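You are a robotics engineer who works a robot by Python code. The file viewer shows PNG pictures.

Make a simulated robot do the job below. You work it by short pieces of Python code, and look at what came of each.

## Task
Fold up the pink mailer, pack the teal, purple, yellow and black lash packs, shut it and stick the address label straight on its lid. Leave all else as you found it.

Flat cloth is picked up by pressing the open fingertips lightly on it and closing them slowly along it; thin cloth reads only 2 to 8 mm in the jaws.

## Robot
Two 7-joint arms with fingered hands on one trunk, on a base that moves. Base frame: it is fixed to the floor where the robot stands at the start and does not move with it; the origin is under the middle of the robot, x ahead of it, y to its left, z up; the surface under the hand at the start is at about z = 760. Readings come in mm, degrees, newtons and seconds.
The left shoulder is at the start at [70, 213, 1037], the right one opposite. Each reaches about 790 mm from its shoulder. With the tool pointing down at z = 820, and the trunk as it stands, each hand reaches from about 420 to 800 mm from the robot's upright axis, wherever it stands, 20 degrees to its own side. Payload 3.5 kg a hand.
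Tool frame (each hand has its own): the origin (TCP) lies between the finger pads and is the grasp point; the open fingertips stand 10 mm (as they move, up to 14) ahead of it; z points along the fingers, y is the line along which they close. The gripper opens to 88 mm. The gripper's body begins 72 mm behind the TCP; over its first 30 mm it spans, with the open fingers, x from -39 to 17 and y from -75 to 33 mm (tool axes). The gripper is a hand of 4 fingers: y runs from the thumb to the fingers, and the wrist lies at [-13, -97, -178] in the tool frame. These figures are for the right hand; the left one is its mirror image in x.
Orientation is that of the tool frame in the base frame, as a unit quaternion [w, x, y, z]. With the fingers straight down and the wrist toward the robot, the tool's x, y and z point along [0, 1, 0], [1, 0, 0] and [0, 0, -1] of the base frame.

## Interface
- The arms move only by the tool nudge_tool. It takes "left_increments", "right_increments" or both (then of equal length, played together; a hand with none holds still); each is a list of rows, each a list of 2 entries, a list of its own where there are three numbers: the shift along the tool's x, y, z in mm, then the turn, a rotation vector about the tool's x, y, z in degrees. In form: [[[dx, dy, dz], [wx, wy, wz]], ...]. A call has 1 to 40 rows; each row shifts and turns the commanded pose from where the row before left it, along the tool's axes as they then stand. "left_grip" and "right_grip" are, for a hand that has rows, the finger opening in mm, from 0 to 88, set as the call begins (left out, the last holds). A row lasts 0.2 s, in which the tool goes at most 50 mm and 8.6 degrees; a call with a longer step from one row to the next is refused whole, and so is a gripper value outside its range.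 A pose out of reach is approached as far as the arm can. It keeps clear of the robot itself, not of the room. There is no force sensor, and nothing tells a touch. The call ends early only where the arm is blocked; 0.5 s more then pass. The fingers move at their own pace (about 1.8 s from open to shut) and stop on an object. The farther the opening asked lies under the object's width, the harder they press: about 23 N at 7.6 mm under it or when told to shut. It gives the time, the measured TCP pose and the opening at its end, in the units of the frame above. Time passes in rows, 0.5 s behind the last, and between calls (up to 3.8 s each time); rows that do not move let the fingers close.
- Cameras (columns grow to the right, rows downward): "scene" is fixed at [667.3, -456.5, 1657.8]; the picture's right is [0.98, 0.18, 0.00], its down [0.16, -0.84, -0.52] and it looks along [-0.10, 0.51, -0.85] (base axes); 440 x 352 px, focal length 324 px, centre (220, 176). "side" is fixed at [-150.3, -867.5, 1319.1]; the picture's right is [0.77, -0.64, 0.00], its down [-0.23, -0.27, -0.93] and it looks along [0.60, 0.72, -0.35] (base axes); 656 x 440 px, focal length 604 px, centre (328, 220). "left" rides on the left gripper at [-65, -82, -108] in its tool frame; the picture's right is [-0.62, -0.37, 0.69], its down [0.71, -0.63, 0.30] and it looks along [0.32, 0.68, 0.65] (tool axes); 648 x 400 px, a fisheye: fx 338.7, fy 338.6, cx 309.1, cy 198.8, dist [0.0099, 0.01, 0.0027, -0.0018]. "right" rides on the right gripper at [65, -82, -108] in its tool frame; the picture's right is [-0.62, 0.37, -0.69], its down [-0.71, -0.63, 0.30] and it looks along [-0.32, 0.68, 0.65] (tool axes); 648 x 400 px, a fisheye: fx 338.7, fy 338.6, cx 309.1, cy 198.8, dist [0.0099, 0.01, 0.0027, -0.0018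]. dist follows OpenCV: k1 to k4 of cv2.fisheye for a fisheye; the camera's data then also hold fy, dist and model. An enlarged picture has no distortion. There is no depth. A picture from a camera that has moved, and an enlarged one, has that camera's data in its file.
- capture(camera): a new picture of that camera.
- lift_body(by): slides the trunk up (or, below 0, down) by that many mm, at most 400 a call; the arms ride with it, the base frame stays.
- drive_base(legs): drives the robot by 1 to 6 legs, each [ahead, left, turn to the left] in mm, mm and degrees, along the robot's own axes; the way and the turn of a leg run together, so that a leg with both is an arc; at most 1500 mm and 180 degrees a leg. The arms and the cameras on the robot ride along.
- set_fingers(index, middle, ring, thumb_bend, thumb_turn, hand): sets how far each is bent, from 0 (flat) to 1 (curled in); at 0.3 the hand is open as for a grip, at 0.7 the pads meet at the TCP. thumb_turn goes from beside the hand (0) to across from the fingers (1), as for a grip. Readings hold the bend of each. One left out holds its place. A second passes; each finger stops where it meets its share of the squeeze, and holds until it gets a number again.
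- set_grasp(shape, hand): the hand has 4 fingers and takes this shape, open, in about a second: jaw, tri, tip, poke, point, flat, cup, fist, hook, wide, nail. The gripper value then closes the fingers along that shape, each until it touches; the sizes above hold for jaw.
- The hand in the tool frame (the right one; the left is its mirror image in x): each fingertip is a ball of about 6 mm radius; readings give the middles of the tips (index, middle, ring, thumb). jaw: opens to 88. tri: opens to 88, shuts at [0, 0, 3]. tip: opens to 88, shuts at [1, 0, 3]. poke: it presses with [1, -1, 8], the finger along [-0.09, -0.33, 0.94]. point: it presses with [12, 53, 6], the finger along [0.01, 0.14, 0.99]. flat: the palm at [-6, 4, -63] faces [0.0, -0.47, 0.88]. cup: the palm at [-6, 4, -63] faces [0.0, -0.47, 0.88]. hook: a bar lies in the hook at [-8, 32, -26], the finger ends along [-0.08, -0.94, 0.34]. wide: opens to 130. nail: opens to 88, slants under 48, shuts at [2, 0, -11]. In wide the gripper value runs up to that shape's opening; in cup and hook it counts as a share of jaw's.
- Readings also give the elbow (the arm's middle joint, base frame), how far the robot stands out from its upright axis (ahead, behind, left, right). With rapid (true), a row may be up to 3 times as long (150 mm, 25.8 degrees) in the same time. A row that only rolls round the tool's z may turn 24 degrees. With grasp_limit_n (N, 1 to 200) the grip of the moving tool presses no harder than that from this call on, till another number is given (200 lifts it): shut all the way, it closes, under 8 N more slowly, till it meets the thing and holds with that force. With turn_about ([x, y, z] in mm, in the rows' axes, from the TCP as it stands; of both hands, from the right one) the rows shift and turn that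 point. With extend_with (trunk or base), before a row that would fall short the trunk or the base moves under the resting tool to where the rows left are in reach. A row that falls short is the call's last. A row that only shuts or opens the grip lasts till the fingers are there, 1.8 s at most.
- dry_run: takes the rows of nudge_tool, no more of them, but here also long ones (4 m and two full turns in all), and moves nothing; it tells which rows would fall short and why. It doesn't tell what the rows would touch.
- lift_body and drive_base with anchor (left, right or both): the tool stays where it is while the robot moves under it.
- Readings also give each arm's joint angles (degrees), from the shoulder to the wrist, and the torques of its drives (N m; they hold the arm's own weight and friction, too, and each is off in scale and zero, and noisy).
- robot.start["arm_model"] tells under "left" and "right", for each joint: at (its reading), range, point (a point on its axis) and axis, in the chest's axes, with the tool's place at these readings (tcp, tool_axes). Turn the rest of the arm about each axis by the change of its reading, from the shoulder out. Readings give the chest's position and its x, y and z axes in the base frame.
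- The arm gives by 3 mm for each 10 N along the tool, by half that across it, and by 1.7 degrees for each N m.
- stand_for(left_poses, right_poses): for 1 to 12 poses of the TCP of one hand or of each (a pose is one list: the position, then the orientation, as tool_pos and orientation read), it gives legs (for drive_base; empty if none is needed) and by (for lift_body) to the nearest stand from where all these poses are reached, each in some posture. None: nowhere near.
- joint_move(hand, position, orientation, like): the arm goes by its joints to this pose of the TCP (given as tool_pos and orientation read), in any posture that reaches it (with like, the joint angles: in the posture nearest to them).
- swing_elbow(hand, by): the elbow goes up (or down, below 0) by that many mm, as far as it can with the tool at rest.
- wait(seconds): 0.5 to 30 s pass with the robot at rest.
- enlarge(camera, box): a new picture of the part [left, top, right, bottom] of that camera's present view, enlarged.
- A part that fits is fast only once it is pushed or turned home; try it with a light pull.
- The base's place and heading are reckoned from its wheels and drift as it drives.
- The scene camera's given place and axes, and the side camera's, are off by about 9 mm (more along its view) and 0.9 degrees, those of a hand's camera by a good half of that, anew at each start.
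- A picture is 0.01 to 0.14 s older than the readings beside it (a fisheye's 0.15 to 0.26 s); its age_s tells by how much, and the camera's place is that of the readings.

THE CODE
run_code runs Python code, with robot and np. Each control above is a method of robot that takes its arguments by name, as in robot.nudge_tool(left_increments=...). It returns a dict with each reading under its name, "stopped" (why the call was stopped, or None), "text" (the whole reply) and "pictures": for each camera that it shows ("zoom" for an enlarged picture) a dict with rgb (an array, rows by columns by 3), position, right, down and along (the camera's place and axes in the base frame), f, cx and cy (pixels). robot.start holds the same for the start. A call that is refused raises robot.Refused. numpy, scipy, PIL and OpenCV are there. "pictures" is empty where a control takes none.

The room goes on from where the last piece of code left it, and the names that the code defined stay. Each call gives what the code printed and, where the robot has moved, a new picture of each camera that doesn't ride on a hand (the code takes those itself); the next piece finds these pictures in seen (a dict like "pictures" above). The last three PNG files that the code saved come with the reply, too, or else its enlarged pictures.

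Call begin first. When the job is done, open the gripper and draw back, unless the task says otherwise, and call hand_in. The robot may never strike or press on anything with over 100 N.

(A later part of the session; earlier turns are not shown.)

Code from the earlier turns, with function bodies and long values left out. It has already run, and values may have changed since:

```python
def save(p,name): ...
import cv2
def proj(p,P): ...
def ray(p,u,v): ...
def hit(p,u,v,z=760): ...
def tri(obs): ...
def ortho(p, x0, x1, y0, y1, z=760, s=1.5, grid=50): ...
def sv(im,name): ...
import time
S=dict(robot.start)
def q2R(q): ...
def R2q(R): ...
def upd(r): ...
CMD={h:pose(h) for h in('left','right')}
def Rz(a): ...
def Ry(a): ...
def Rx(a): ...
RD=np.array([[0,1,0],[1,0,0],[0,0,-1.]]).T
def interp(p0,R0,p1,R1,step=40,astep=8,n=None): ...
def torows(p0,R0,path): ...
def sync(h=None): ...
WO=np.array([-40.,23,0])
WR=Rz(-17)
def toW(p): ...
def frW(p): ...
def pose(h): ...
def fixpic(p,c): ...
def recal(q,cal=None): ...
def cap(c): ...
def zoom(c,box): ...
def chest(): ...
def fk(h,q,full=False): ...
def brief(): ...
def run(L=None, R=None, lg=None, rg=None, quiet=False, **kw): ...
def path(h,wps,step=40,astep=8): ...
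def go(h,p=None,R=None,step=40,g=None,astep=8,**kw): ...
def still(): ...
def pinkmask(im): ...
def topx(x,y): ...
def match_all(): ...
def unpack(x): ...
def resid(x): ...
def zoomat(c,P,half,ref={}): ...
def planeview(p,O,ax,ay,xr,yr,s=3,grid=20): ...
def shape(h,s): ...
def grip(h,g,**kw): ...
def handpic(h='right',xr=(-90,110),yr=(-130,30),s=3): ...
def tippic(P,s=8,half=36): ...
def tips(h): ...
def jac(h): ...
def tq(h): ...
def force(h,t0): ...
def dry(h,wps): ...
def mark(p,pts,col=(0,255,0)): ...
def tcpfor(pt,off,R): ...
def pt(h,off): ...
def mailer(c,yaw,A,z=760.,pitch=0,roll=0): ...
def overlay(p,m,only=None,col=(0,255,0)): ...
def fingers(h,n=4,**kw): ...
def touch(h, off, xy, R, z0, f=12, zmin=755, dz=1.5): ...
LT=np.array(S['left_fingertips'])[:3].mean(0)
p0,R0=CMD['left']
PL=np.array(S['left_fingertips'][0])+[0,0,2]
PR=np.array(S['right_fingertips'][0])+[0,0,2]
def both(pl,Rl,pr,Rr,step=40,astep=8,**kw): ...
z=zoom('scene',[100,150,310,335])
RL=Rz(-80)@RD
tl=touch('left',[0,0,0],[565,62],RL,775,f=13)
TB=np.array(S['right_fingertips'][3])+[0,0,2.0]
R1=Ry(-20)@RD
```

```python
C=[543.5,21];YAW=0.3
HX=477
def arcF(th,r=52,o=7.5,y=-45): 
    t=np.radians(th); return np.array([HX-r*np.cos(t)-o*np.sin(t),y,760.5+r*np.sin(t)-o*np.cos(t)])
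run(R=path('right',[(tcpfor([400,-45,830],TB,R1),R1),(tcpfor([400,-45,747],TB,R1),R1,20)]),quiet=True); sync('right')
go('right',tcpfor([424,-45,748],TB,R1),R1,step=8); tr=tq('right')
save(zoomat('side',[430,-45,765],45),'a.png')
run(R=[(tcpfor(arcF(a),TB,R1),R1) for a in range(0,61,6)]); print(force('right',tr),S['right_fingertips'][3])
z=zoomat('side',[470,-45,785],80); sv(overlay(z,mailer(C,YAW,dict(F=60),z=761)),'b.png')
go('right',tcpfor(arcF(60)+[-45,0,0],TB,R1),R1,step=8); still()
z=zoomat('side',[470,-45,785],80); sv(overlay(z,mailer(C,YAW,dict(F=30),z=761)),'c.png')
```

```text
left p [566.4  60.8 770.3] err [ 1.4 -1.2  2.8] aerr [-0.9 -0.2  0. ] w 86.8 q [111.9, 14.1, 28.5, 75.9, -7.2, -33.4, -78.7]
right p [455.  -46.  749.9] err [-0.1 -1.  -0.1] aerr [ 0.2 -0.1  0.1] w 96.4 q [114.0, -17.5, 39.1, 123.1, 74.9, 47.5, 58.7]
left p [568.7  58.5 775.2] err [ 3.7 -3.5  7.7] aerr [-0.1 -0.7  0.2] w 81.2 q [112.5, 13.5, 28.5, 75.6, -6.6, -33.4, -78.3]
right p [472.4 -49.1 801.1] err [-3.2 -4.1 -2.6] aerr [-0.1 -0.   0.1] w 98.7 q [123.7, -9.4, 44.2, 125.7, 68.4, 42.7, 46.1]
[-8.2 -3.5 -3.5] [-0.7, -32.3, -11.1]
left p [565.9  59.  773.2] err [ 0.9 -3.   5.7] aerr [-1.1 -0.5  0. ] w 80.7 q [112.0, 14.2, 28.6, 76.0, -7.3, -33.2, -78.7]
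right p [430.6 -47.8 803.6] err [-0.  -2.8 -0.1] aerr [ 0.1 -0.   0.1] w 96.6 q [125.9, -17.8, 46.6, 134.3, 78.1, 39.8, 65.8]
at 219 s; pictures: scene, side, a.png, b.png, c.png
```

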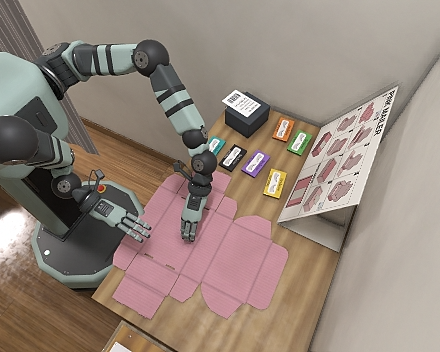

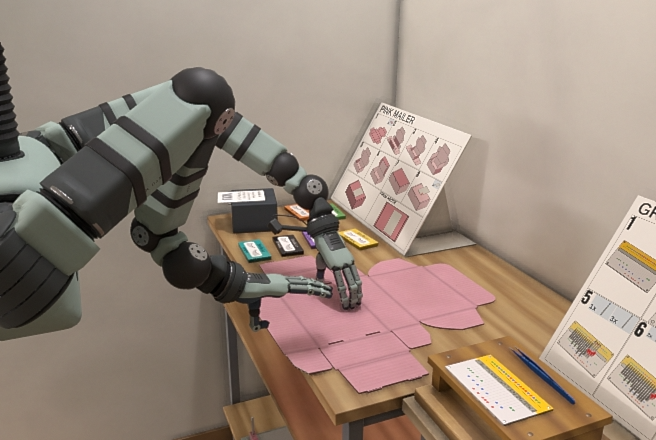

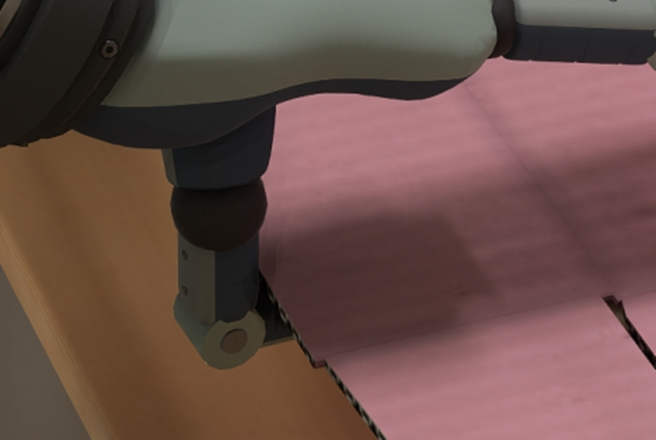

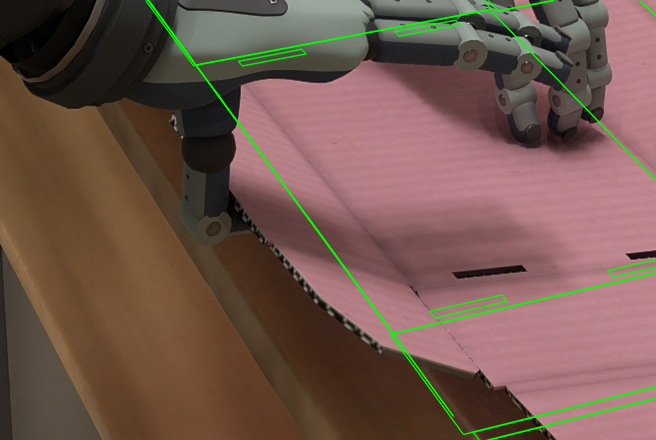

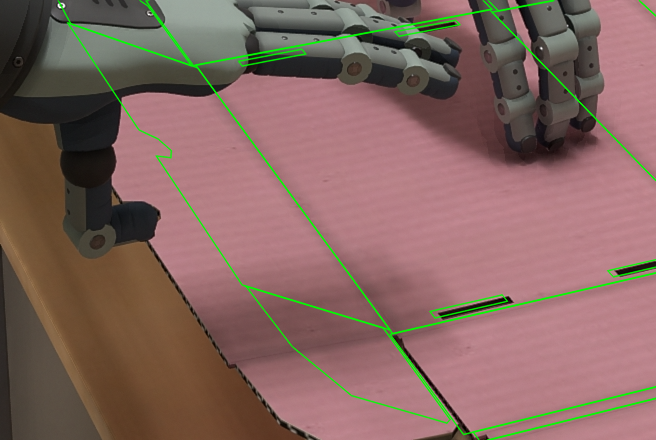

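```python
from scipy.ndimage import distance_transform_edt
go('left',CMD['left'][0]+[0,0,20],quiet=True)
RL=Rz(-90)@RD
go('left',[507,62,790],RL,quiet=True)
tl=touch('left',[0,0,0],[507,62],RL,773,f=22)
z=zoom('scene',[100,150,310,335]); sv(overlay(z,mailer(C,YAW,{},z=761)),'a.png')
run(R=path('right',[(tcpfor([400,-45,800],TB,R1),R1),(tcpfor([400,-45,747],TB,R1),R1,20),(tcpfor([423,-45,748],TB,R1),R1,8)]),quiet=True); tr=tq('right')
for a0,a1 in [(0,18),(24,42),(48,66)]:
    run(R=[(tcpfor(arcF(a,r=53),TB,R1),R1) for a in range(a0,a1+1,6)],quiet=True); print(a1,force('right',tr),pt('right',TB)-arcF(a1,r=53),S['right_fingertips'][3],force('left',tl),pose('left')[0])
z=zoomat('side',[470,-45,785],80); sv(overlay(z,mailer(C,YAW,dict(F=66),z=761)),'b.png')
```

```text
left touch cmd z 762.5 at [506.   63.2 770.9] F [-0.1  2.9 24.4] tips z [769.8 769.1 772.8 769.3]
18 [-1.7 -0.5 -1.7] [-1.2 -1.9 -2.3] [-0.1, -30.2, -10.6] [-0.4  2.6 23.1] [506.8  62.6 771.4]
42 [-1.4 -0.6 -7.4] [-1.1 -0.2 -1.6] [-0.3, -31.0, -9.9] [-0.5  3.8 24.4] [507.1  62.7 771.6]
66 [-3.6 -0.8 -6.1] [-0.3 -1.7 -0.7] [0.0, -32.2, -9.4] [ 0.   2.3 21.9] [507.4  62.6 770.5]
at 234 s; pictures: scene, side, a.png, b.png
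```

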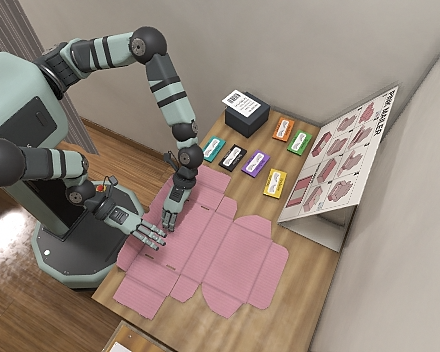

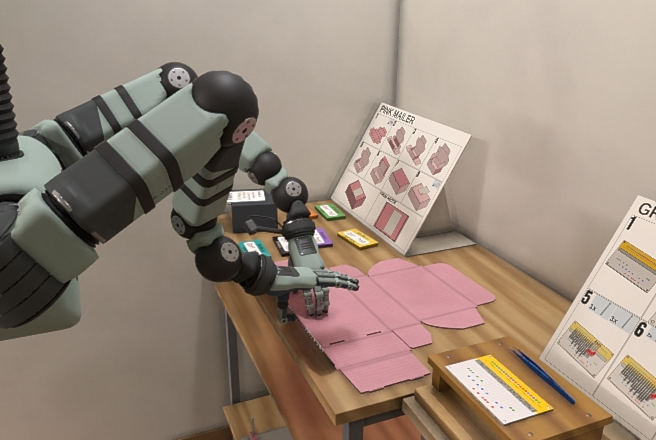

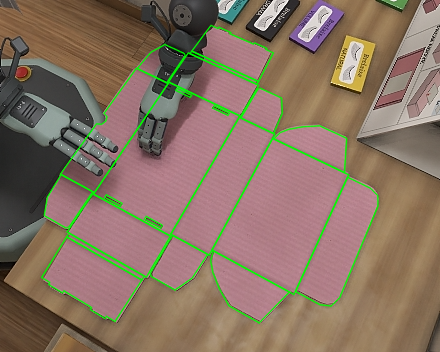

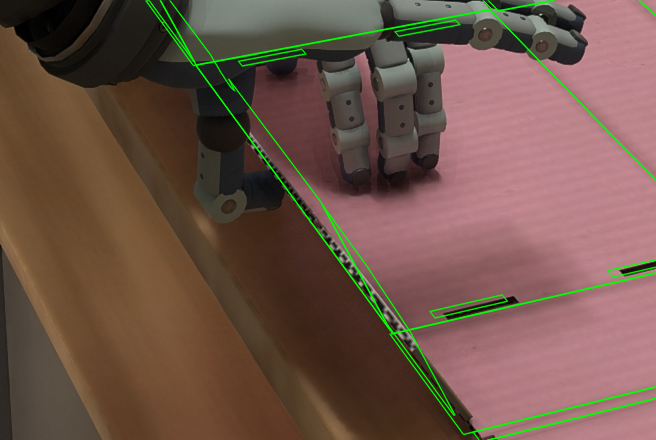

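```python
HX=479
for a0,a1 in [(72,84),(90,96)]:
    run(R=[(tcpfor(arcF(a,r=53,o=6),TB,R1),R1) for a in range(a0,a1+1,6)],quiet=True); print(a1,force('right',tr),pt('right',TB)-arcF(a1,r=53),S['right_fingertips'][3],force('left',tl),pose('left')[0])
z=zoomat('side',[470,-45,785],80); sv(overlay(z,mailer(C,YAW,dict(F=96),z=761)),'a.png')
run(R=[(tcpfor(arcF(a,r=53,o=6),TB,R1),R1) for a in range(90,19,-10)],quiet=True); still(); print(force('right',tr))
z=zoomat('side',[470,-45,785],80); sv(overlay(z,mailer(C,YAW,dict(F=45),z=761)),'b.png')
```

```text
84 [-7.4 -1.7 -3.6] [-0.8 -2.2  0. ] [-0.2, -31.6, -10.6] [ 2.   2.8 22. ] [507.   62.  771.3]
96 [-6.6 -1.1 -3.4] [ 0.  -1.2 -0.4] [0.7, -31.1, -10.7] [ 2.6  1.5 21.3] [507.2  61.9 771.2]
[-1.   0.2 -1.4]
at 242 s; pictures: scene, side, a.png, b.png
```

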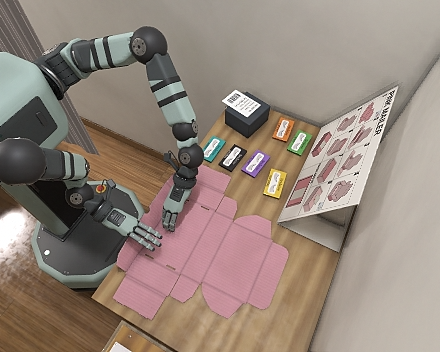

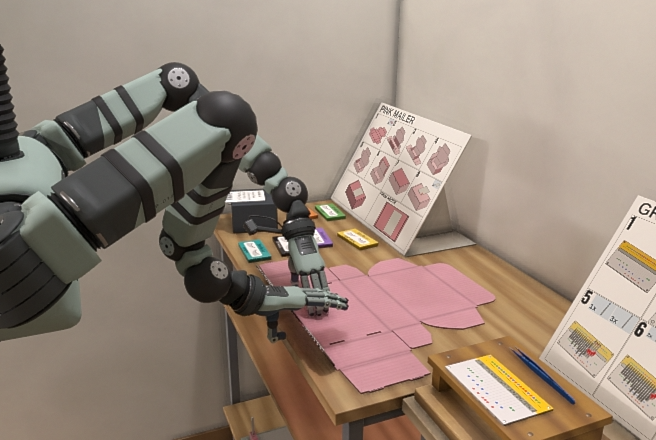

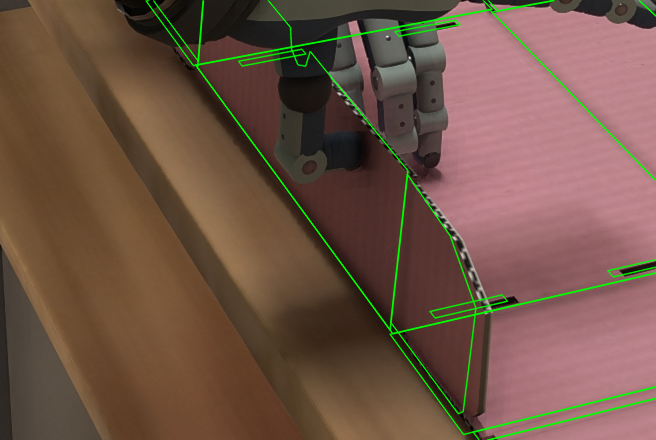

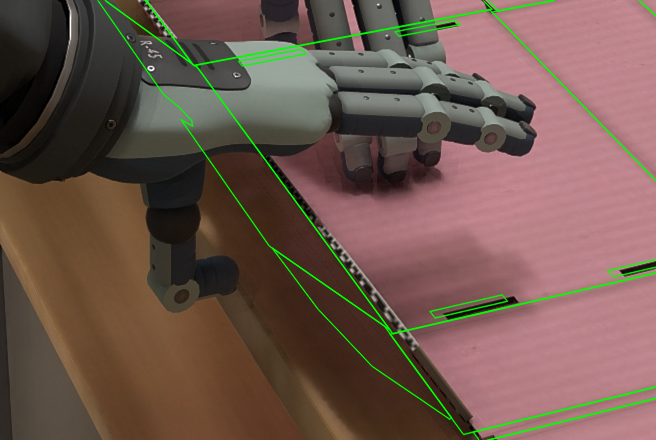

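```python
go('left',CMD['left'][0]+[0,0,20],quiet=True)
go('left',[548,58,790],RL,quiet=True)
tl=touch('left',[0,0,0],[548,58],RL,772,f=22,dz=2)
def fitedges(pics,C,YAW,A,keys,panels,z=761.,fitpose=True,dbg=False):
    pass
run(R=[(tcpfor(arcF(a,r=53,o=6,y=-42),TB,R1),R1) for a in range(26,123,6)],quiet=True); print(force('right',tr),pt('right',TB)-arcF(122,r=53),S['right_fingertips'][3],force('left',tl),pose('left')[0])
z=zoomat('side',[480,-45,785],80); sv(overlay(z,mailer([545,21],0.8,dict(F=122),z=761),['F','FR','base','OR']),'a.png')
run(R=[(tcpfor(arcF(a,r=53,o=6,y=-42),TB,R1),R1) for a in range(112,49,-10)],quiet=True); still(); print(force('right',tr))
z=zoomat('side',[480,-45,785],80); sv(overlay(z,mailer([545,21],0.8,dict(F=90),z=761),['F','FR','base','OR']),'b.png')
```

```text
left touch cmd z 760 at [548.7  59.1 771.1] F [-5.2  5.2 24.9] tips z [770.2 768.7 773.2 768.2]
[-8.1 -3.4 -1.9] [1.1 1.8 1.2] [0.3, -31.3, -11.4] [ 1.   2.3 22.2] [550.2  57.4 769.4]
[-0.6 -0.4 -2.1]
at 257 s; pictures: scene, side, a.png, b.png
```

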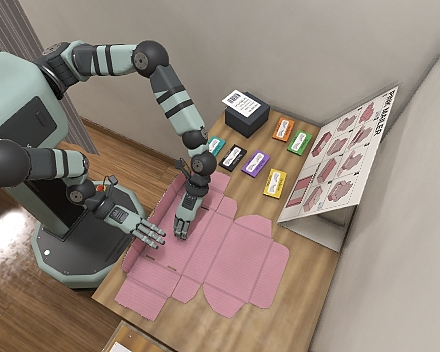

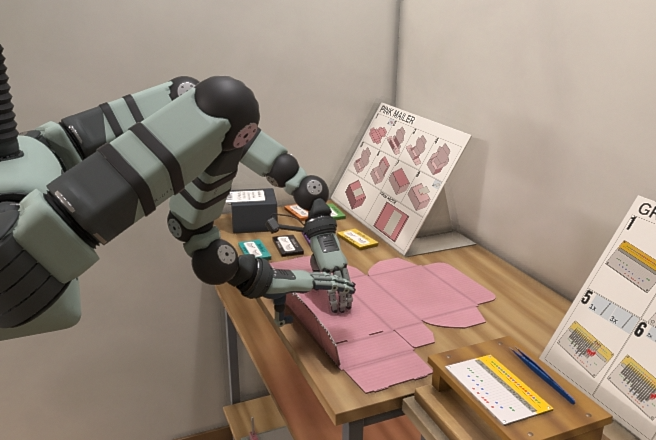

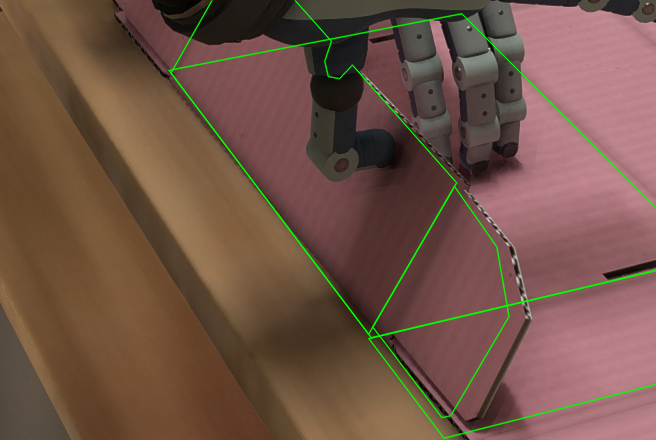

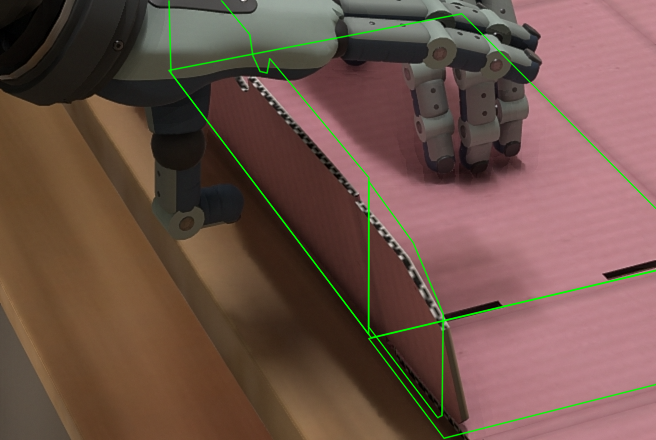

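```python
from matplotlib.path import Path as MPath
```

```text
Traceback (most recent call last):
  File "code29", line 2, in <module>
    from matplotlib.path import Path as MPath
ModuleNotFoundError: No module named 'matplotlib'
at 257 s; pictures: none, as the robot has not moved
```

```python
from scipy.ndimage import map_coordinates
from scipy.optimize import minimize
ST=dict(x=546,y=21,yaw=3,z=760,pitch=0,roll=0,F=80)
def model(st): return mailer((st['x'],st['y']),st['yaw'],st,z=st['z'],pitch=st['pitch'],roll=st['roll'])
HINGE={'base':[0,1,2,3],'F':[0,7,8],'B':[0,1,2,3],'lid':[0,1,2,3],'T':[7],'DL':[6],'DR':[6],'FR':[5],'FL':[5],'BL':[5],'BR':[5],'OL':[1,3],'OR':[1,3],'SL':[0,1,2,3],'SR':[0,1,2,3],'IL':[11],'IR':[11]}
def inpoly(xy,poly):
    x,y=xy[:,0],xy[:,1]; c=np.zeros(len(x),bool)
    for i in range(len(poly)):
        a,b=poly[i],poly[(i+1)%len(poly)]
        if abs(a[1]-b[1])<1e-9: continue
        c^=((a[1]>y)!=(b[1]>y))&(x<(b[0]-a[0])*(y-a[1])/(b[1]-a[1])+a[0])
    return c
def samples(m,creases=()):
    out=[]
    for n,(M,P) in m.items():
        for i in range(len(P)):
            if i in HINGE.get(n,[]) and (n,i) not in creases: continue
            L=np.linalg.norm(P[(i+1)%len(P)]-P[i]); k=int(round(L/5))
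            for j in range(k): out.append((n,i,(j+.5)/k))
    return out
def spts(m,sm):
    a=np.array([m[n][1][i] for n,i,t in sm]); b=np.array([m[n][1][(i+1)%len(m[n][1])] for n,i,t in sm]); t=np.array([s[2] for s in sm])[:,None]
    return a+(b-a)*t,(b-a)/np.linalg.norm(b-a,axis=1,keepdims=True)
def visible(m,P,o):
    vis=np.ones(len(P),bool)
    for n,(M,Q) in m.items():
        if n.startswith('slot'): continue
        Ri=M[:3,:3]; Pl=(P-M[:3,3])@Ri; ol=(o-M[:3,3])@Ri; Ql=((Q-M[:3,3])@Ri)[:,:2]
        t=Pl[:,2]/(Pl[:,2]-ol[2]+1e-9); X=Pl+(ol-Pl)*t[:,None]
        vis&=~((t*np.linalg.norm(o-P,axis=1)>4)&(t<1)&inpoly(X[:,:2],Ql))
    return vis
def fit(pics,keys,st=None,sig=(4,2,1.0),creases=(),verbose=True):
    st=dict(ST if st is None else st); sm=samples(model(st),creases)
    sc={k:(1 if k in('x','y','z') else 0.3 if k in('yaw','pitch','roll') else 1) for k in keys}
    prep=[]
    for p in pics:
        f=p['rgb'].astype(np.float32); pm=np.clip((f[...,2]-f[...,1]+0.1*f[...,0])/(0.1*f[...,0]+1),0,1)*np.clip(((f[...,0]-f[...,1])/(f[...,0]+8)-0.1)/0.08,0,1)
        g=np.log(f[...,0]+12); near=cv2.dilate((cv2.GaussianBlur(pm,(0,0),1.5)>0.7).astype(np.uint8),np.ones((9,9),np.uint8))
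        T=[]
        for ch,w in((pm,1.),(g,1.5)):
            ch=cv2.GaussianBlur(ch,(0,0),0.8); T.append((w*cv2.Sobel(ch,cv2.CV_32F,1,0)/8,w*cv2.Sobel(ch,cv2.CV_32F,0,1)/8))
        J=[sum(t[a]*t[b] for t in T)*near for a,b in((0,0),(0,1),(1,1))]; mag=np.sqrt(J[0]+J[2])+1e-6; k=np.tanh(mag/0.08)/mag**2
        prep.append([j*k for j in J])
    for s in sig:
        m=model(st); P,D=spts(m,sm); data=[]
        for p,J in zip(pics,prep):
            ppm=p['f']/np.linalg.norm(P.mean(0)-p['position']); uv=proj(p,P); H,W=J[0].shape
            v=visible(m,P,p['position'])&(uv[:,0]>3)&(uv[:,0]<W-3)&(uv[:,1]>3)&(uv[:,1]<H-3)
            data.append((p,[cv2.GaussianBlur(j,(0,0),max(0.7,s*ppm))*max(0.7,s*ppm) for j in J],v))
        def cost(x):
            s2=dict(st); s2.update({k:st.get(k,0)+x[i]*sc[k] for i,k in enumerate(keys)}); P,D=spts(model(s2),sm); c=0
            for p,J,v in data:
                a=proj(p,P[v]); d=proj(p,P[v]+D[v])-a; d/=np.linalg.norm(d,axis=1,keepdims=True)+1e-9; nx,ny=-d[:,1],d[:,0]
                j=[map_coordinates(q,[a[:,1],a[:,0]],order=1) for q in J]; c-=np.sum(nx*nx*j[0]+2*nx*ny*j[1]+ny*ny*j[2])
            return c
        x=np.zeros(len(keys)); c0=cost(x)
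        for stp in(s*1.0,s*0.4,s*0.15):
            for it in range(12):
                imp=False
                for i in range(len(keys)):
                    for sg in(1,-1):
                        y=x.copy(); y[i]+=sg*stp; c=cost(y)
                        if c<c0: x,c0,imp=y,c,True; break
                if not imp: break
        st.update({k:round(float(st.get(k,0)+x[i]*sc[k]),2) for i,k in enumerate(keys)})
    if verbose: print({k:round(st[k],1) for k in keys},'score',round(-c0))
    return st
def look(half=230,c=None,n=1):
    c=c or [ST['x']+70,ST['y'],780]
    return [zoomat('scene',c,half),zoomat('side',c,half*0.62)]
def show(pics,st=None,names=('a.png','b.png','c.png'),only=None):
    m=model(st or ST); sm=samples(m); P,D=spts(m,sm)
    for p,nm in zip(pics,names):
        im=p['rgb'].copy()
        if im.shape[1]<500: im=cv2.resize(im,None,fx=2,fy=2,interpolation=cv2.INTER_CUBIC); k=2
        else: k=1
        for u,v in proj(p,P[visible(m,P,p['position'])]): cv2.circle(im,(int(round((u+.5)*k-.5)),int(round((v+.5)*k-.5))),1,(0,255,0),-1)
        sv(im,nm)
go('right',[430,-250,900],RD,quiet=True)
t_=time.time(); pics=look(); ST=fit(pics,['x','y','yaw','F'],sig=(6,3,1.2)); print(time.time()-t_); show(pics)
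```

```text
{'x': 547.8, 'y': 18.5, 'yaw': 2.6, 'F': 78.9} score 720
2.7810707092285156
at 262 s; pictures: scene, side, a.png, b.png
```

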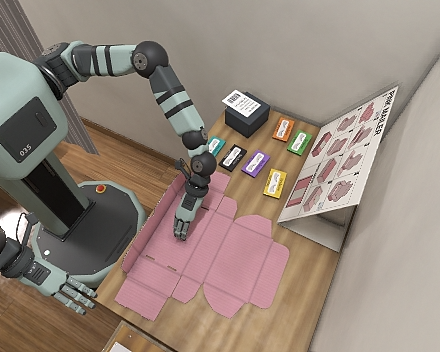

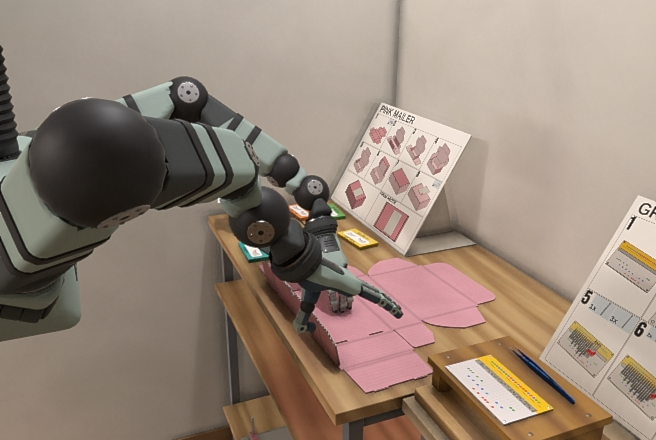

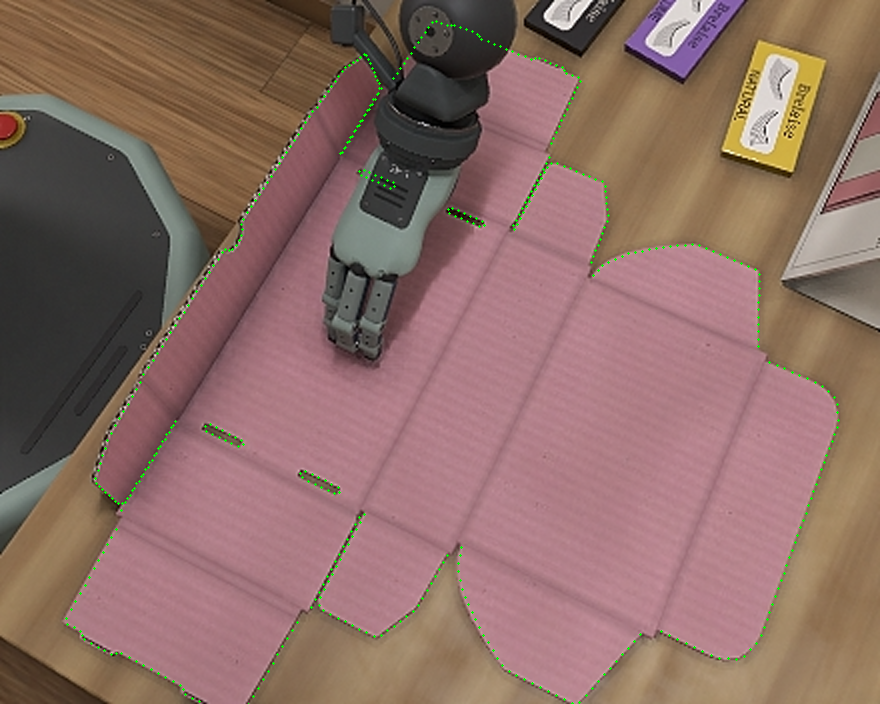

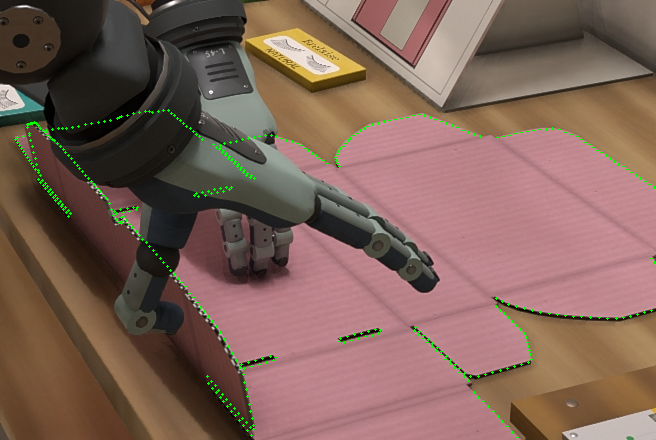

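```python
def onpanel(n,loc,st=None,**ang):
    s=dict(st or ST); s.update(ang); M=model(s)[n][0]; return (M@np.r_[loc,1])[:3]
def foldF(a): return tcpfor(onpanel('F',[52,55,-7],F=a),TB,R1),R1
print(onpanel('F',[52,55,-7],F=90))
run(R=path('right',[(foldF(65)[0]+[-10,0,30],R1),foldF(65)]),quiet=True); sync('right'); tr=tq('right')
run(R=[foldF(a) for a in range(72,133,6)]+[foldF(134)],quiet=True); print(force('right',tr),pt('right',TB)-onpanel('F',[52,55,-7],F=134),S['right_fingertips'][3],force('left',tl))
pics=look(); s=fit(pics,['x','y','yaw','F'],dict(ST,F=132))
run(R=[foldF(a) for a in range(124,63,-10)],quiet=True); go('right',CMD['right'][0]+[-20,0,0],quiet=True); still()
pics=look(); ST=fit(pics,['x','y','yaw','F'],dict(s,F=89)); show(pics[1:])
```

```text
[476.9 -39.8 812. ]
[-10.3  -2.8   2.6] [1.  1.3 2.1] [0.0, -31.2, -11.3] [ 3.7 -0.8 20.9]
{'x': 547.5, 'y': 18.2, 'yaw': 2.7, 'F': 132.3} score 593
{'x': 547.6, 'y': 18.4, 'yaw': 2.7, 'F': 95.2} score 627
at 274 s; pictures: scene, side, a.png
```

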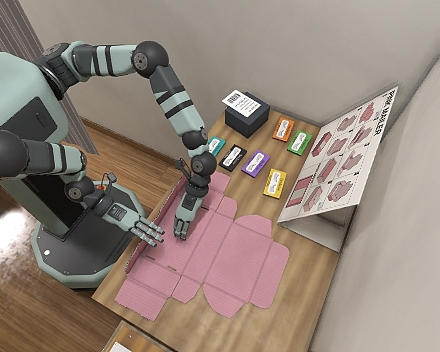

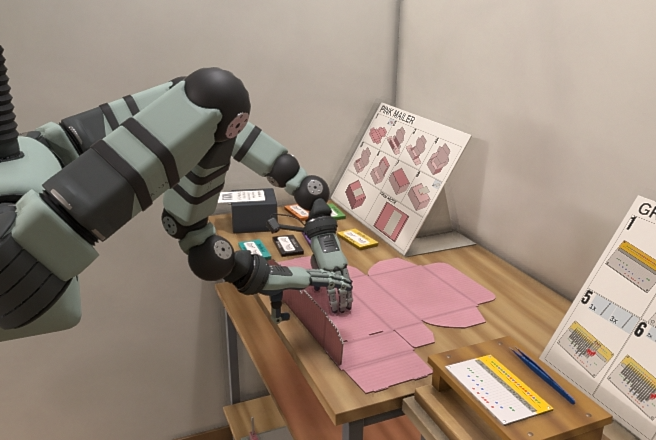

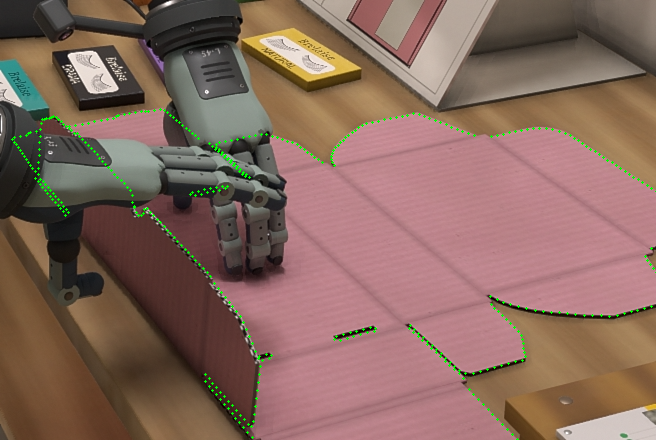

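```python
both(CMD['left'][0]+[0,0,90],RL,CMD['right'][0]+[0,-40,90],R1,quiet=True)
shape('left','point'); shape('right','point'); upd(robot.wait(seconds=2.5))
print(S['left_fingertips'],S['right_fingertips'])
def onbase(loc,st=None): return onpanel('base',loc,st)
a=onbase([62.5+14,200,0]); b=onbase([62.5+14,-200,0]); print(a,b)
both(tcpfor([a[0],a[1],880],PL,RD),RD,tcpfor([b[0],b[1],880],PR,RD),RD,quiet=True)
tl=touch('left',PL,a[:2],RD,767,f=2.5,dz=1.2); tr=touch('right',PR,b[:2],RD,767,f=2.5,dz=1.2)
zl=CMD['left'][0][2]+1; zr=CMD['right'][0][2]+1
pl=tcpfor([448+62.5+4.5,a[1]+2,0],PL,RD); pr=tcpfor([448+62.5+4.5,b[1]+2,0],PR,RD); pl[2]=zl; pr[2]=zr
both(pl,RD,pr,RD,step=6)
both(CMD['left'][0]+[4,0,100],RD,CMD['right'][0]+[4,0,100],RD,quiet=True)
ST.update(x=448,y=20,yaw=0); pics=look(); ST=fit(pics,['x','y','yaw','F'],sig=(8,4,2,1)); show(pics[:1])
```

```text
[[-12.0, 52.8, -0.3], [8.2, -6.2, -46.8], [21.1, -8.1, -51.8], [-15.3, 25.7, -23.3]] [[11.3, 52.7, 0.1], [-7.6, -5.9, -49.6], [-21.5, -7.6, -51.6], [14.5, 25.5, -22.8]]
[614.5 221.8 760. ] [ 633.6 -177.8  760. ]
left touch cmd z 765.8 at [615.5 221.6 767.1] F [-2.6  0.5  4.2] tips z [768.9 815.3 820.3 791.9]
right touch cmd z 760.9999999999998 at [ 634.5 -175.   763.1] F [1.6 1.  3. ] tips z [764.2 813.5 815.5 786.9]
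left p [461.9 237.7 769.2] err [-0.2  1.3  0.9] aerr [-0.1 -0.1  0.2] w 0.0 q [134.6, 34.4, 17.2, 128.4, 24.6, 29.5, -19.1]
right p [ 463.3 -188.2  764.6] err [ 1.2 -0.   1.4] aerr [-0.2 -0.3 -0.2] w 80.5 q [123.8, 34.3, 36.2, 127.4, 42.1, 33.0, -10.3]
{'x': 495.4, 'y': 34.6, 'yaw': -13.3, 'F': 117.7} score 519
at 301 s; pictures: scene, side, a.png
```

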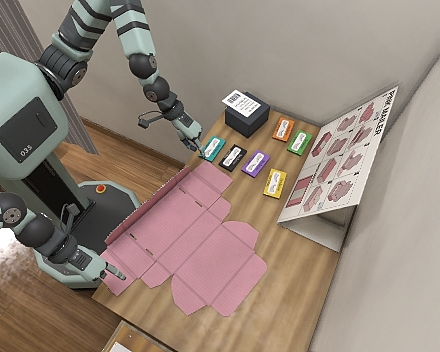

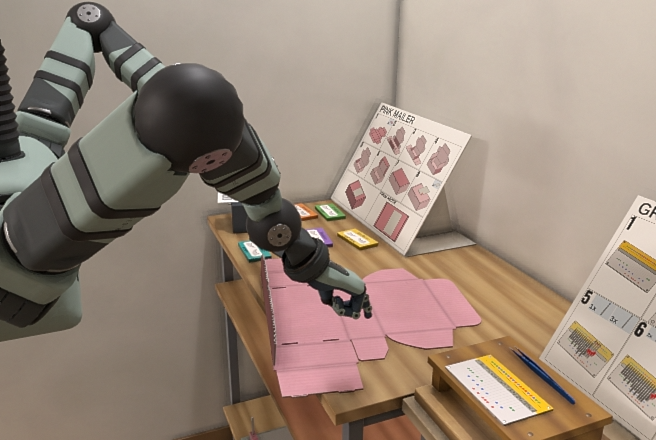

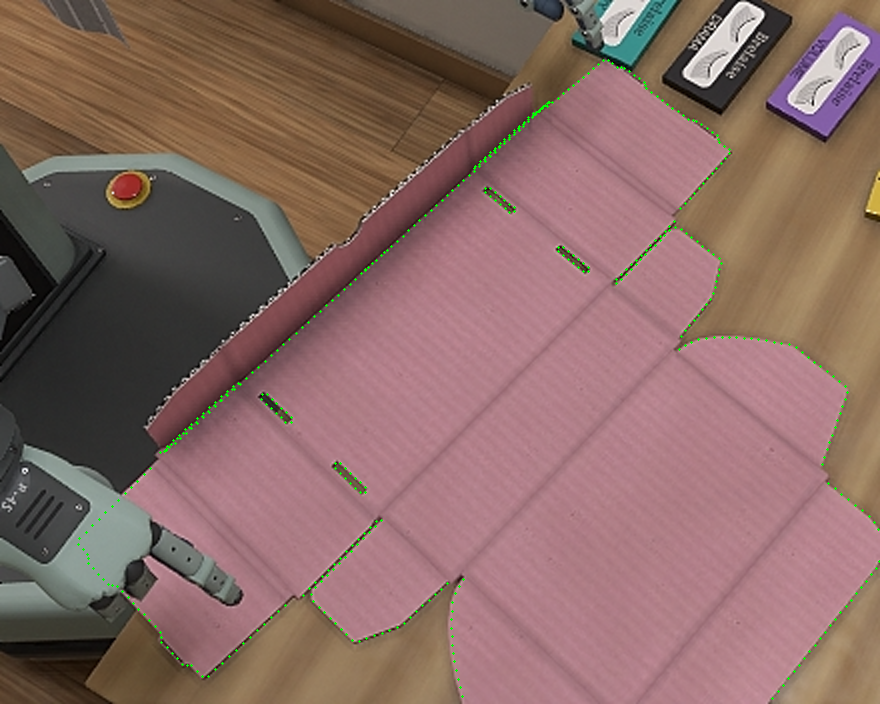

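```python
ST['F']=95
def down(h,off,xy,R,z):
    go(h,tcpfor([xy[0],xy[1],z+14],off,R),R,step=25,quiet=True); still(); sync(h)
    go(h,tcpfor([xy[0],xy[1],z],off,R),R,step=4,quiet=True); print(h,'down at',pt(h,off),'tips z',tips(h)[:,2])
a=onbase([62.5+13,200,0]); b=onbase([62.5+11,-200,0]); print(a,b)
both(tcpfor([a[0],a[1],860],PL,RD),RD,tcpfor([b[0],b[1],860],PR,RD),RD,quiet=True)
down('left',PL,a,RD,761); down('right',PR,b,RD,761)
pl=tcpfor([448+62.5+4.5,224,761.5],PL,RD); pr=tcpfor([448+62.5+4.5,b[1],761.5],PR,RD)
both(pl,RD,pr,RD,step=6)
both(CMD['left'][0]+[4,0,100],RD,CMD['right'][0]+[4,0,100],RD,quiet=True)
ST.update(x=448,y=24,yaw=0); pics=look(); ST=fit(pics,['x','y','yaw'],sig=(8,4,2,1)); ST=fit(pics,['x','y','yaw','F'],sig=(2,1)); show(pics[:1])
```

```text
[614.9 211.9 760. ] [ 520.9 -176.9  760. ]
left down at [614.8 210.3 762.5] tips z [764.2 810.4 815.4 787.2]
right down at [ 521.1 -176.8  762.8] tips z [763.7 813.3 815.3 786.6]
left p [464.  234.8 764. ] err [ 1.9 -1.9  1. ] aerr [-0.5 -0.8 -0.2] w 0.0 q [133.5, 33.8, 16.2, 127.8, 22.1, 30.8, -20.4]
right p [ 465.6 -188.1  763.8] err [3.5 1.2 1.1] aerr [ 0.2 -0.3  0.2] w 0.0 q [124.0, 34.7, 35.6, 126.9, 40.6, 32.5, -11.8]
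{'x': 446.4, 'y': 24.1, 'yaw': 0.2} score 774
{'x': 446.4, 'y': 24.1, 'yaw': 0.2, 'F': 94.9} score 775
at 314 s; pictures: scene, side, a.png
```

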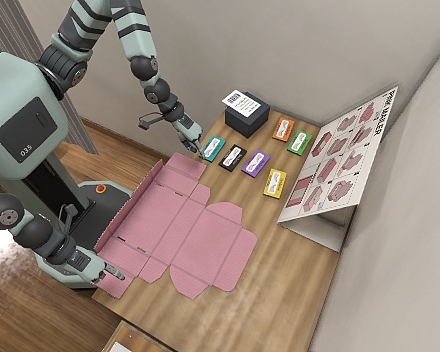

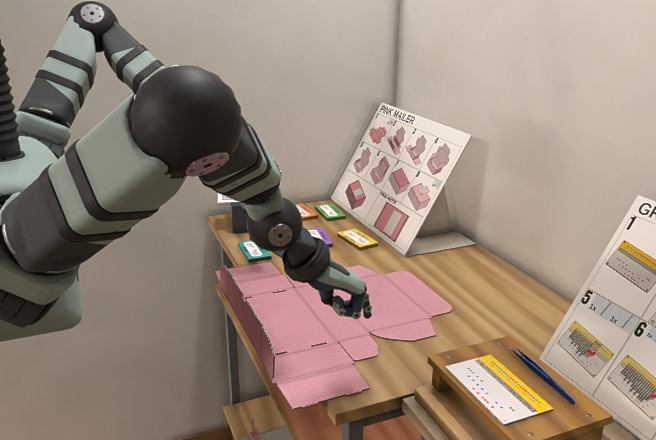

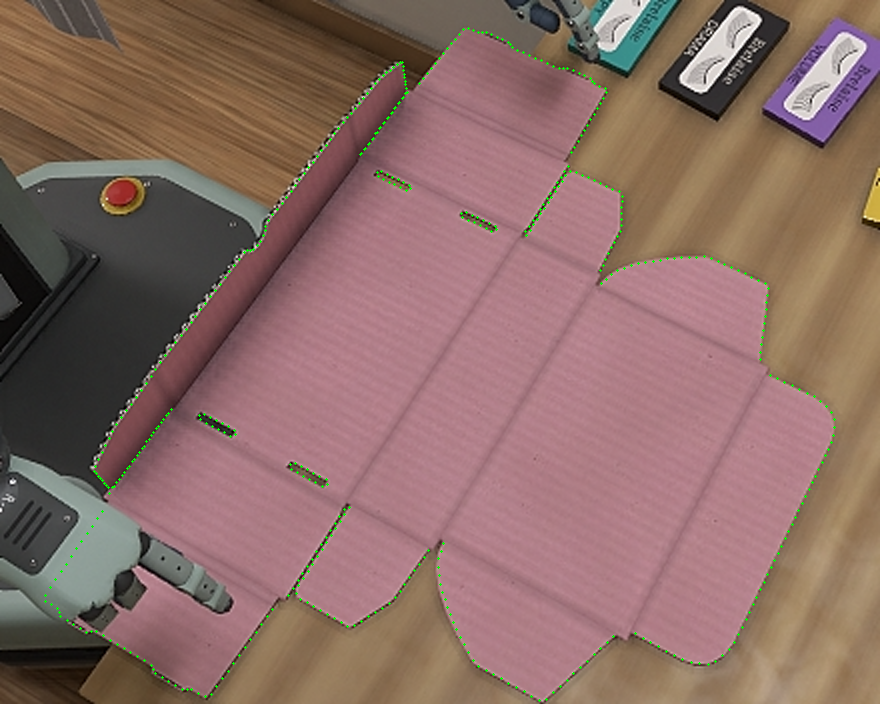

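```python
WO0=WO.copy(); WR0=WR.copy()
def fixpic(p,c):
    q=dict(p); q['cam']=c; o,Rw=(WO,WR) if c in('left','right') else (WO0,WR0)
    q['raw']=((np.asarray(p['position'],float)-o)@Rw,Rw.T@np.array([p['right'],p['down'],p['along']],float).T)
    if c in('left','right'): q['tool']=pose(c)
    return recal(q)
both([520,170,930],Rz(-25)@RD,[520,-130,930],Rz(25)@RD,quiet=True); still()
hp=[cap('left'),cap('right')]; s0=fit(hp,['x','y','yaw'],sig=(3,1.5,0.8)); fit(hp[:1],['x','y','yaw'],sig=(3,1.5,0.8));fit(hp[1:],['x','y','yaw'],sig=(3,1.5,0.8))
upd(robot.drive_base(legs=[[80,0,0]])); sync(); print(S['robot x, y, heading'],S['stopped'])
both([520,170,930],Rz(-25)@RD,[520,-130,930],Rz(25)@RD,quiet=True); still()
hp=[cap('left'),cap('right')]; s1=fit(hp,['x','y','yaw'],sig=(3,1.5,0.8)); fit(hp[:1],['x','y','yaw'],sig=(3,1.5,0.8));fit(hp[1:],['x','y','yaw'],sig=(3,1.5,0.8))
show(hp,s1)
```

```text
{'x': 446.4, 'y': 22.7, 'yaw': 0.4} score 446
{'x': 445.4, 'y': 22.0, 'yaw': 0.3} score 243
{'x': 447.6, 'y': 24.1, 'yaw': 0.2} score 232
[33.8, -0.2, -17.4] None
{'x': 446.1, 'y': 23.1, 'yaw': 0.3} score 462
{'x': 445.8, 'y': 21.8, 'yaw': 0.3} score 240
{'x': 446.5, 'y': 24.6, 'yaw': 0.2} score 246
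at 320 s; pictures: scene, side, a.png, b.png
```

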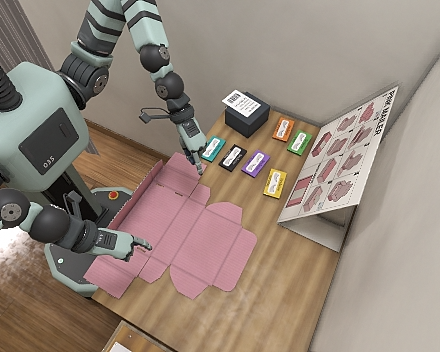

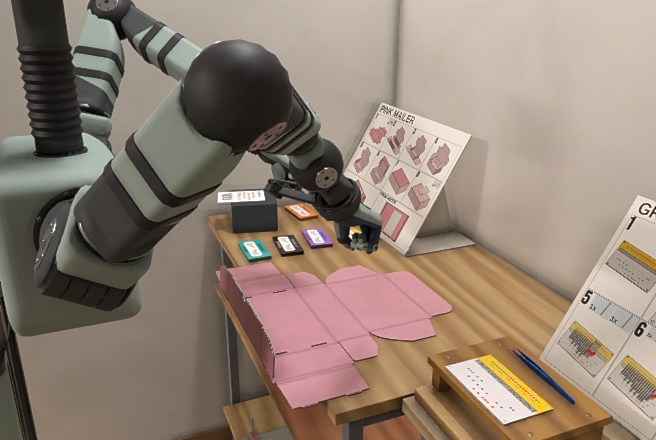

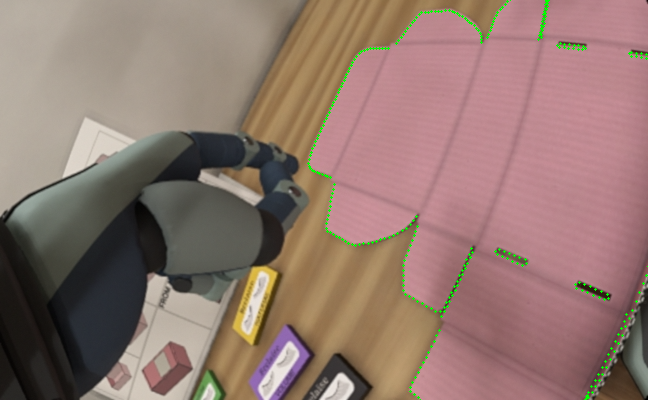

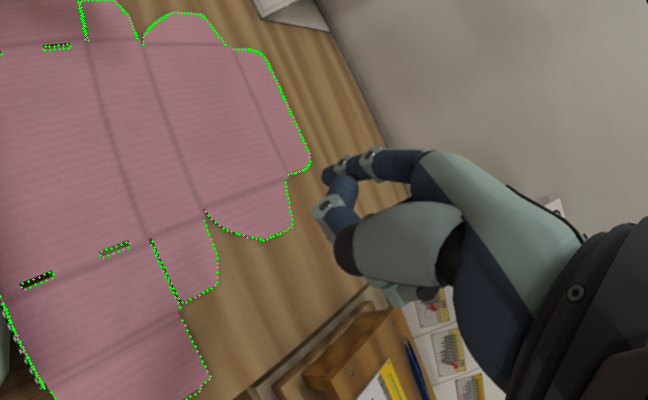

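```python
def chain(base,tip,L,k,bulge):
    base=np.array(base,float);tip=np.array(tip,float);d=np.linalg.norm(tip-base)
    def pts(a):
        P=[np.zeros(2)];ang=0
        for l,kk in zip(L,k): ang+=a*kk; P.append(P[-1]+l*np.array([np.cos(ang),np.sin(ang)]))
        return np.array(P)
    aa=np.linspace(0,2.0,60); a=aa[np.argmin([abs(np.linalg.norm(pts(x)[-1])-d) for x in aa])]; P=pts(a)
    e=P[-1]/np.linalg.norm(P[-1]); n=np.array([e[1],-e[0]]); E=(tip-base)/d; N=np.array(bulge,float); N=N-E*(N@E); N/=np.linalg.norm(N)
    return [base+E*(p@e)*d/np.linalg.norm(P[-1])+N*(p@n) for p in P]
def handsph(h,ft=None):
    ft=np.array(S[h+'_fingertips'] if ft is None else ft,float)+[0,0,2]; m=np.array([1 if h=='right' else -1,1,1]); ft=ft*m; out=[]
    def seg(n,a,b,r,k=4):
        for t in np.linspace(0,1,k): out.append((n,(np.array(a)*(1-t)+np.array(b)*t)*m,r))
    seg('wrist',(-13,-97,-178),(-11,-70,-142),36,2); seg('ring',(-10,-72,-112),(-10,-42,-134),24,2); seg('ring',(-26,-57,-122),(6,-57,-122),25,2)
    for x in(-24,-9,5): seg('palm',(x*0.7-3,-42,-97),(x,18,-70),14,5)
    seg('cam',(65,-82,-108),(72,-92,-118),16,2); seg('cam',(25,-70,-120),(65,-85,-112),8)
    for i,(n,b) in enumerate([('idx',(5,26,-69)),('mid',(-9,28,-69)),('rng',(-24,25,-69))]):
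        P=chain(b,ft[i],np.array([41,24,16])*(1.05 if i==1 else 1),(0,1,0.8),(0,1,0.3))
        for j in range(3): seg(n+str(j),P[j],P[j+1],7 if j<2 else 6.3,5 if j==0 else 3)
    P=chain((5,-20,-70),ft[3],(33,28,18),(0,0.8,1),(0.3,-1,0.5))
    seg('th0',P[0],P[1],11.5,3); seg('th1',P[1],P[2],7.5,4); seg('th2',P[2],P[3],6.5,3)
    return [o[0] for o in out],np.array([o[1] for o in out]),np.array([o[2] for o in out])
def pdist(M,Q,X):
    Xl=(X-M[:3,3])@M[:3,:3]; Ql=((Q-M[:3,3])@M[:3,:3])[:,:2]; d=np.full(len(X),1e9)
    for i in range(len(Ql)):
        a,b=Ql[i],Ql[(i+1)%len(Ql)]; t=np.clip((Xl[:,:2]-a)@(b-a)/((b-a)@(b-a)),0,1); d=np.minimum(d,np.linalg.norm(Xl[:,:2]-a-t[:,None]*(b-a),axis=1))
    d[inpoly(Xl[:,:2],Ql)]=0; return np.hypot(d,Xl[:,2])-1.2
def clear(h,ps,st=None,other=None,thr=6,ft=None,oft=None,tag=''):
    n,c,r=handsph(h,ft); X=ps[0]+c@ps[1].T; res=[]
    for k,(M,Q) in model(st or ST).items():
        if k.startswith('slot'): continue
        d=pdist(M,Q,X)-r; parts={}
        for nn,dd in zip(n,d):
            if dd<thr: parts[nn]=min(parts.get(nn,99),dd)
        if parts: res.append(k+':'+','.join('%s %.0f'%x for x in sorted(parts.items(),key=lambda x:x[1])[:3]))
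    d=X[:,2]-r-758.5; i=d.argmin()
    if d[i]<thr: res.append('table:%s %.0f'%(n[i],d[i]))
    o='left' if h=='right' else 'right'; po=other or CMD[o]; n2,c2,r2=handsph(o,oft); X2=po[0]+c2@po[1].T
    D=np.linalg.norm(X[:,None]-X2[None],axis=2)-r[:,None]-r2[None]; i,j=np.unravel_index(D.argmin(),D.shape)
    if D[i,j]<25: res.append('HANDS %s-%s %.0f'%(n[i],n2[j],D[i,j]))
    print(tag,h,' | '.join(res))
shape('right','hook'); upd(robot.wait(seconds=2)); print(S['right_fingertips'],S['right_bend'])
RLp=Rz(-90)@RD
pl=(tcpfor([408,85,767],PL,RLp),RLp); clear('left',pl)
dry('left',[(pl[0]+[0,0,120],RLp),pl])
HK=np.array(S['right_fingertips'][1])+[0,0,2]; RH=Rz(10)@RD
dry('right',[(tcpfor([785,-30,850],HK,RH),RH),(tcpfor([785,-30,770],HK,RH),RH)])
```

```text
[[7.3, 27.7, -13.8], [-9.1, 30.8, -7.4], [-24.4, 26.1, -13.0], [42.5, 40.4, -34.7]] [0.59, 0.53, 0.58, 0.75, 0.14]
 left base:idx2 -1 | table:idx2 2
every row is in reach
left fingertips at the last pose, as now bent (base frame): [[375.0, -14.0, 769.0], [411.0, 36.0, 817.0], [424.0, 34.0, 821.0], [380.0, 12.0, 792.0]]
every row is in reach
right fingertips at the last pose, as now bent (base frame): [[700.0, -219.0, 780.0], [701.0, -235.0, 774.0], [694.0, -250.0, 779.0], [716.0, -186.0, 801.0]]
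at 324 s; pictures: scene, side
```

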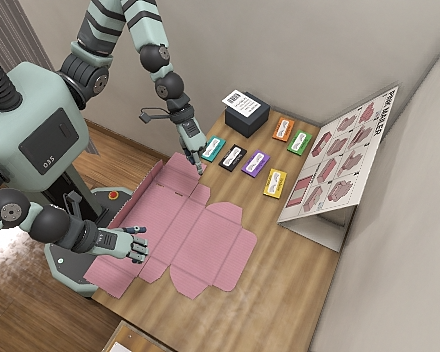

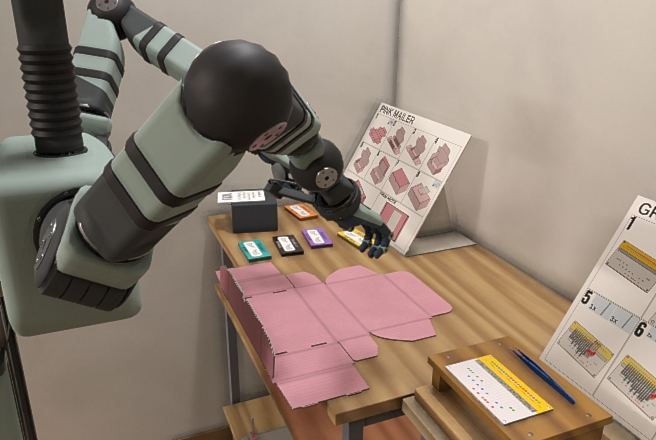

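```python
both(pl[0]+[0,0,110],RLp,tcpfor([783,-30,860],HK,RH),RH,quiet=True)
down('right',HK,[783,-30],RH,772)
down('left',PL,[408,85],RLp,765)
go('left',tcpfor([408,85,761.5],PL,RLp),RLp,step=1.5); print(pt('left',PL))
def tipped(a,px=440.):
    s=dict(ST); d=ST['x']-px; s.update(pitch=-a,x=px+d*np.cos(np.radians(a)),z=760+d*np.sin(np.radians(a))); return s
pics=look(c=[600,20,780]); s=fit(pics,['x','y','yaw','pitch','z'],tipped(4),sig=(8,4,2,1)); show(pics[1:],s)
```

```text
right down at [783.  -27.8 772.1] tips z [780.5 774.1 779.7 801.4]
left down at [406.8  86.  765.5] tips z [767.4 813.6 818.6 790.2]
left p [419.3 136.5 763.6] err [-1.4 -1.4  0.6] aerr [-0.3 -0.2  0.2] w 0.0 q [132.4, 40.3, 17.9, 131.6, 4.1, -11.5, -105.3]
right p [751.1 -24.1 766.7] err [-0.   2.3  0.1] aerr [-0.  -0.  -0.2] w 40.0 q [104.7, -3.0, 40.0, 56.9, 32.0, -5.6, -25.3]
[406.8  83.5 762.4]
{'x': 445.7, 'y': 23.6, 'yaw': 0.2, 'pitch': -5.3, 'z': 761.7} score 630
at 334 s; pictures: scene, side, a.png
```

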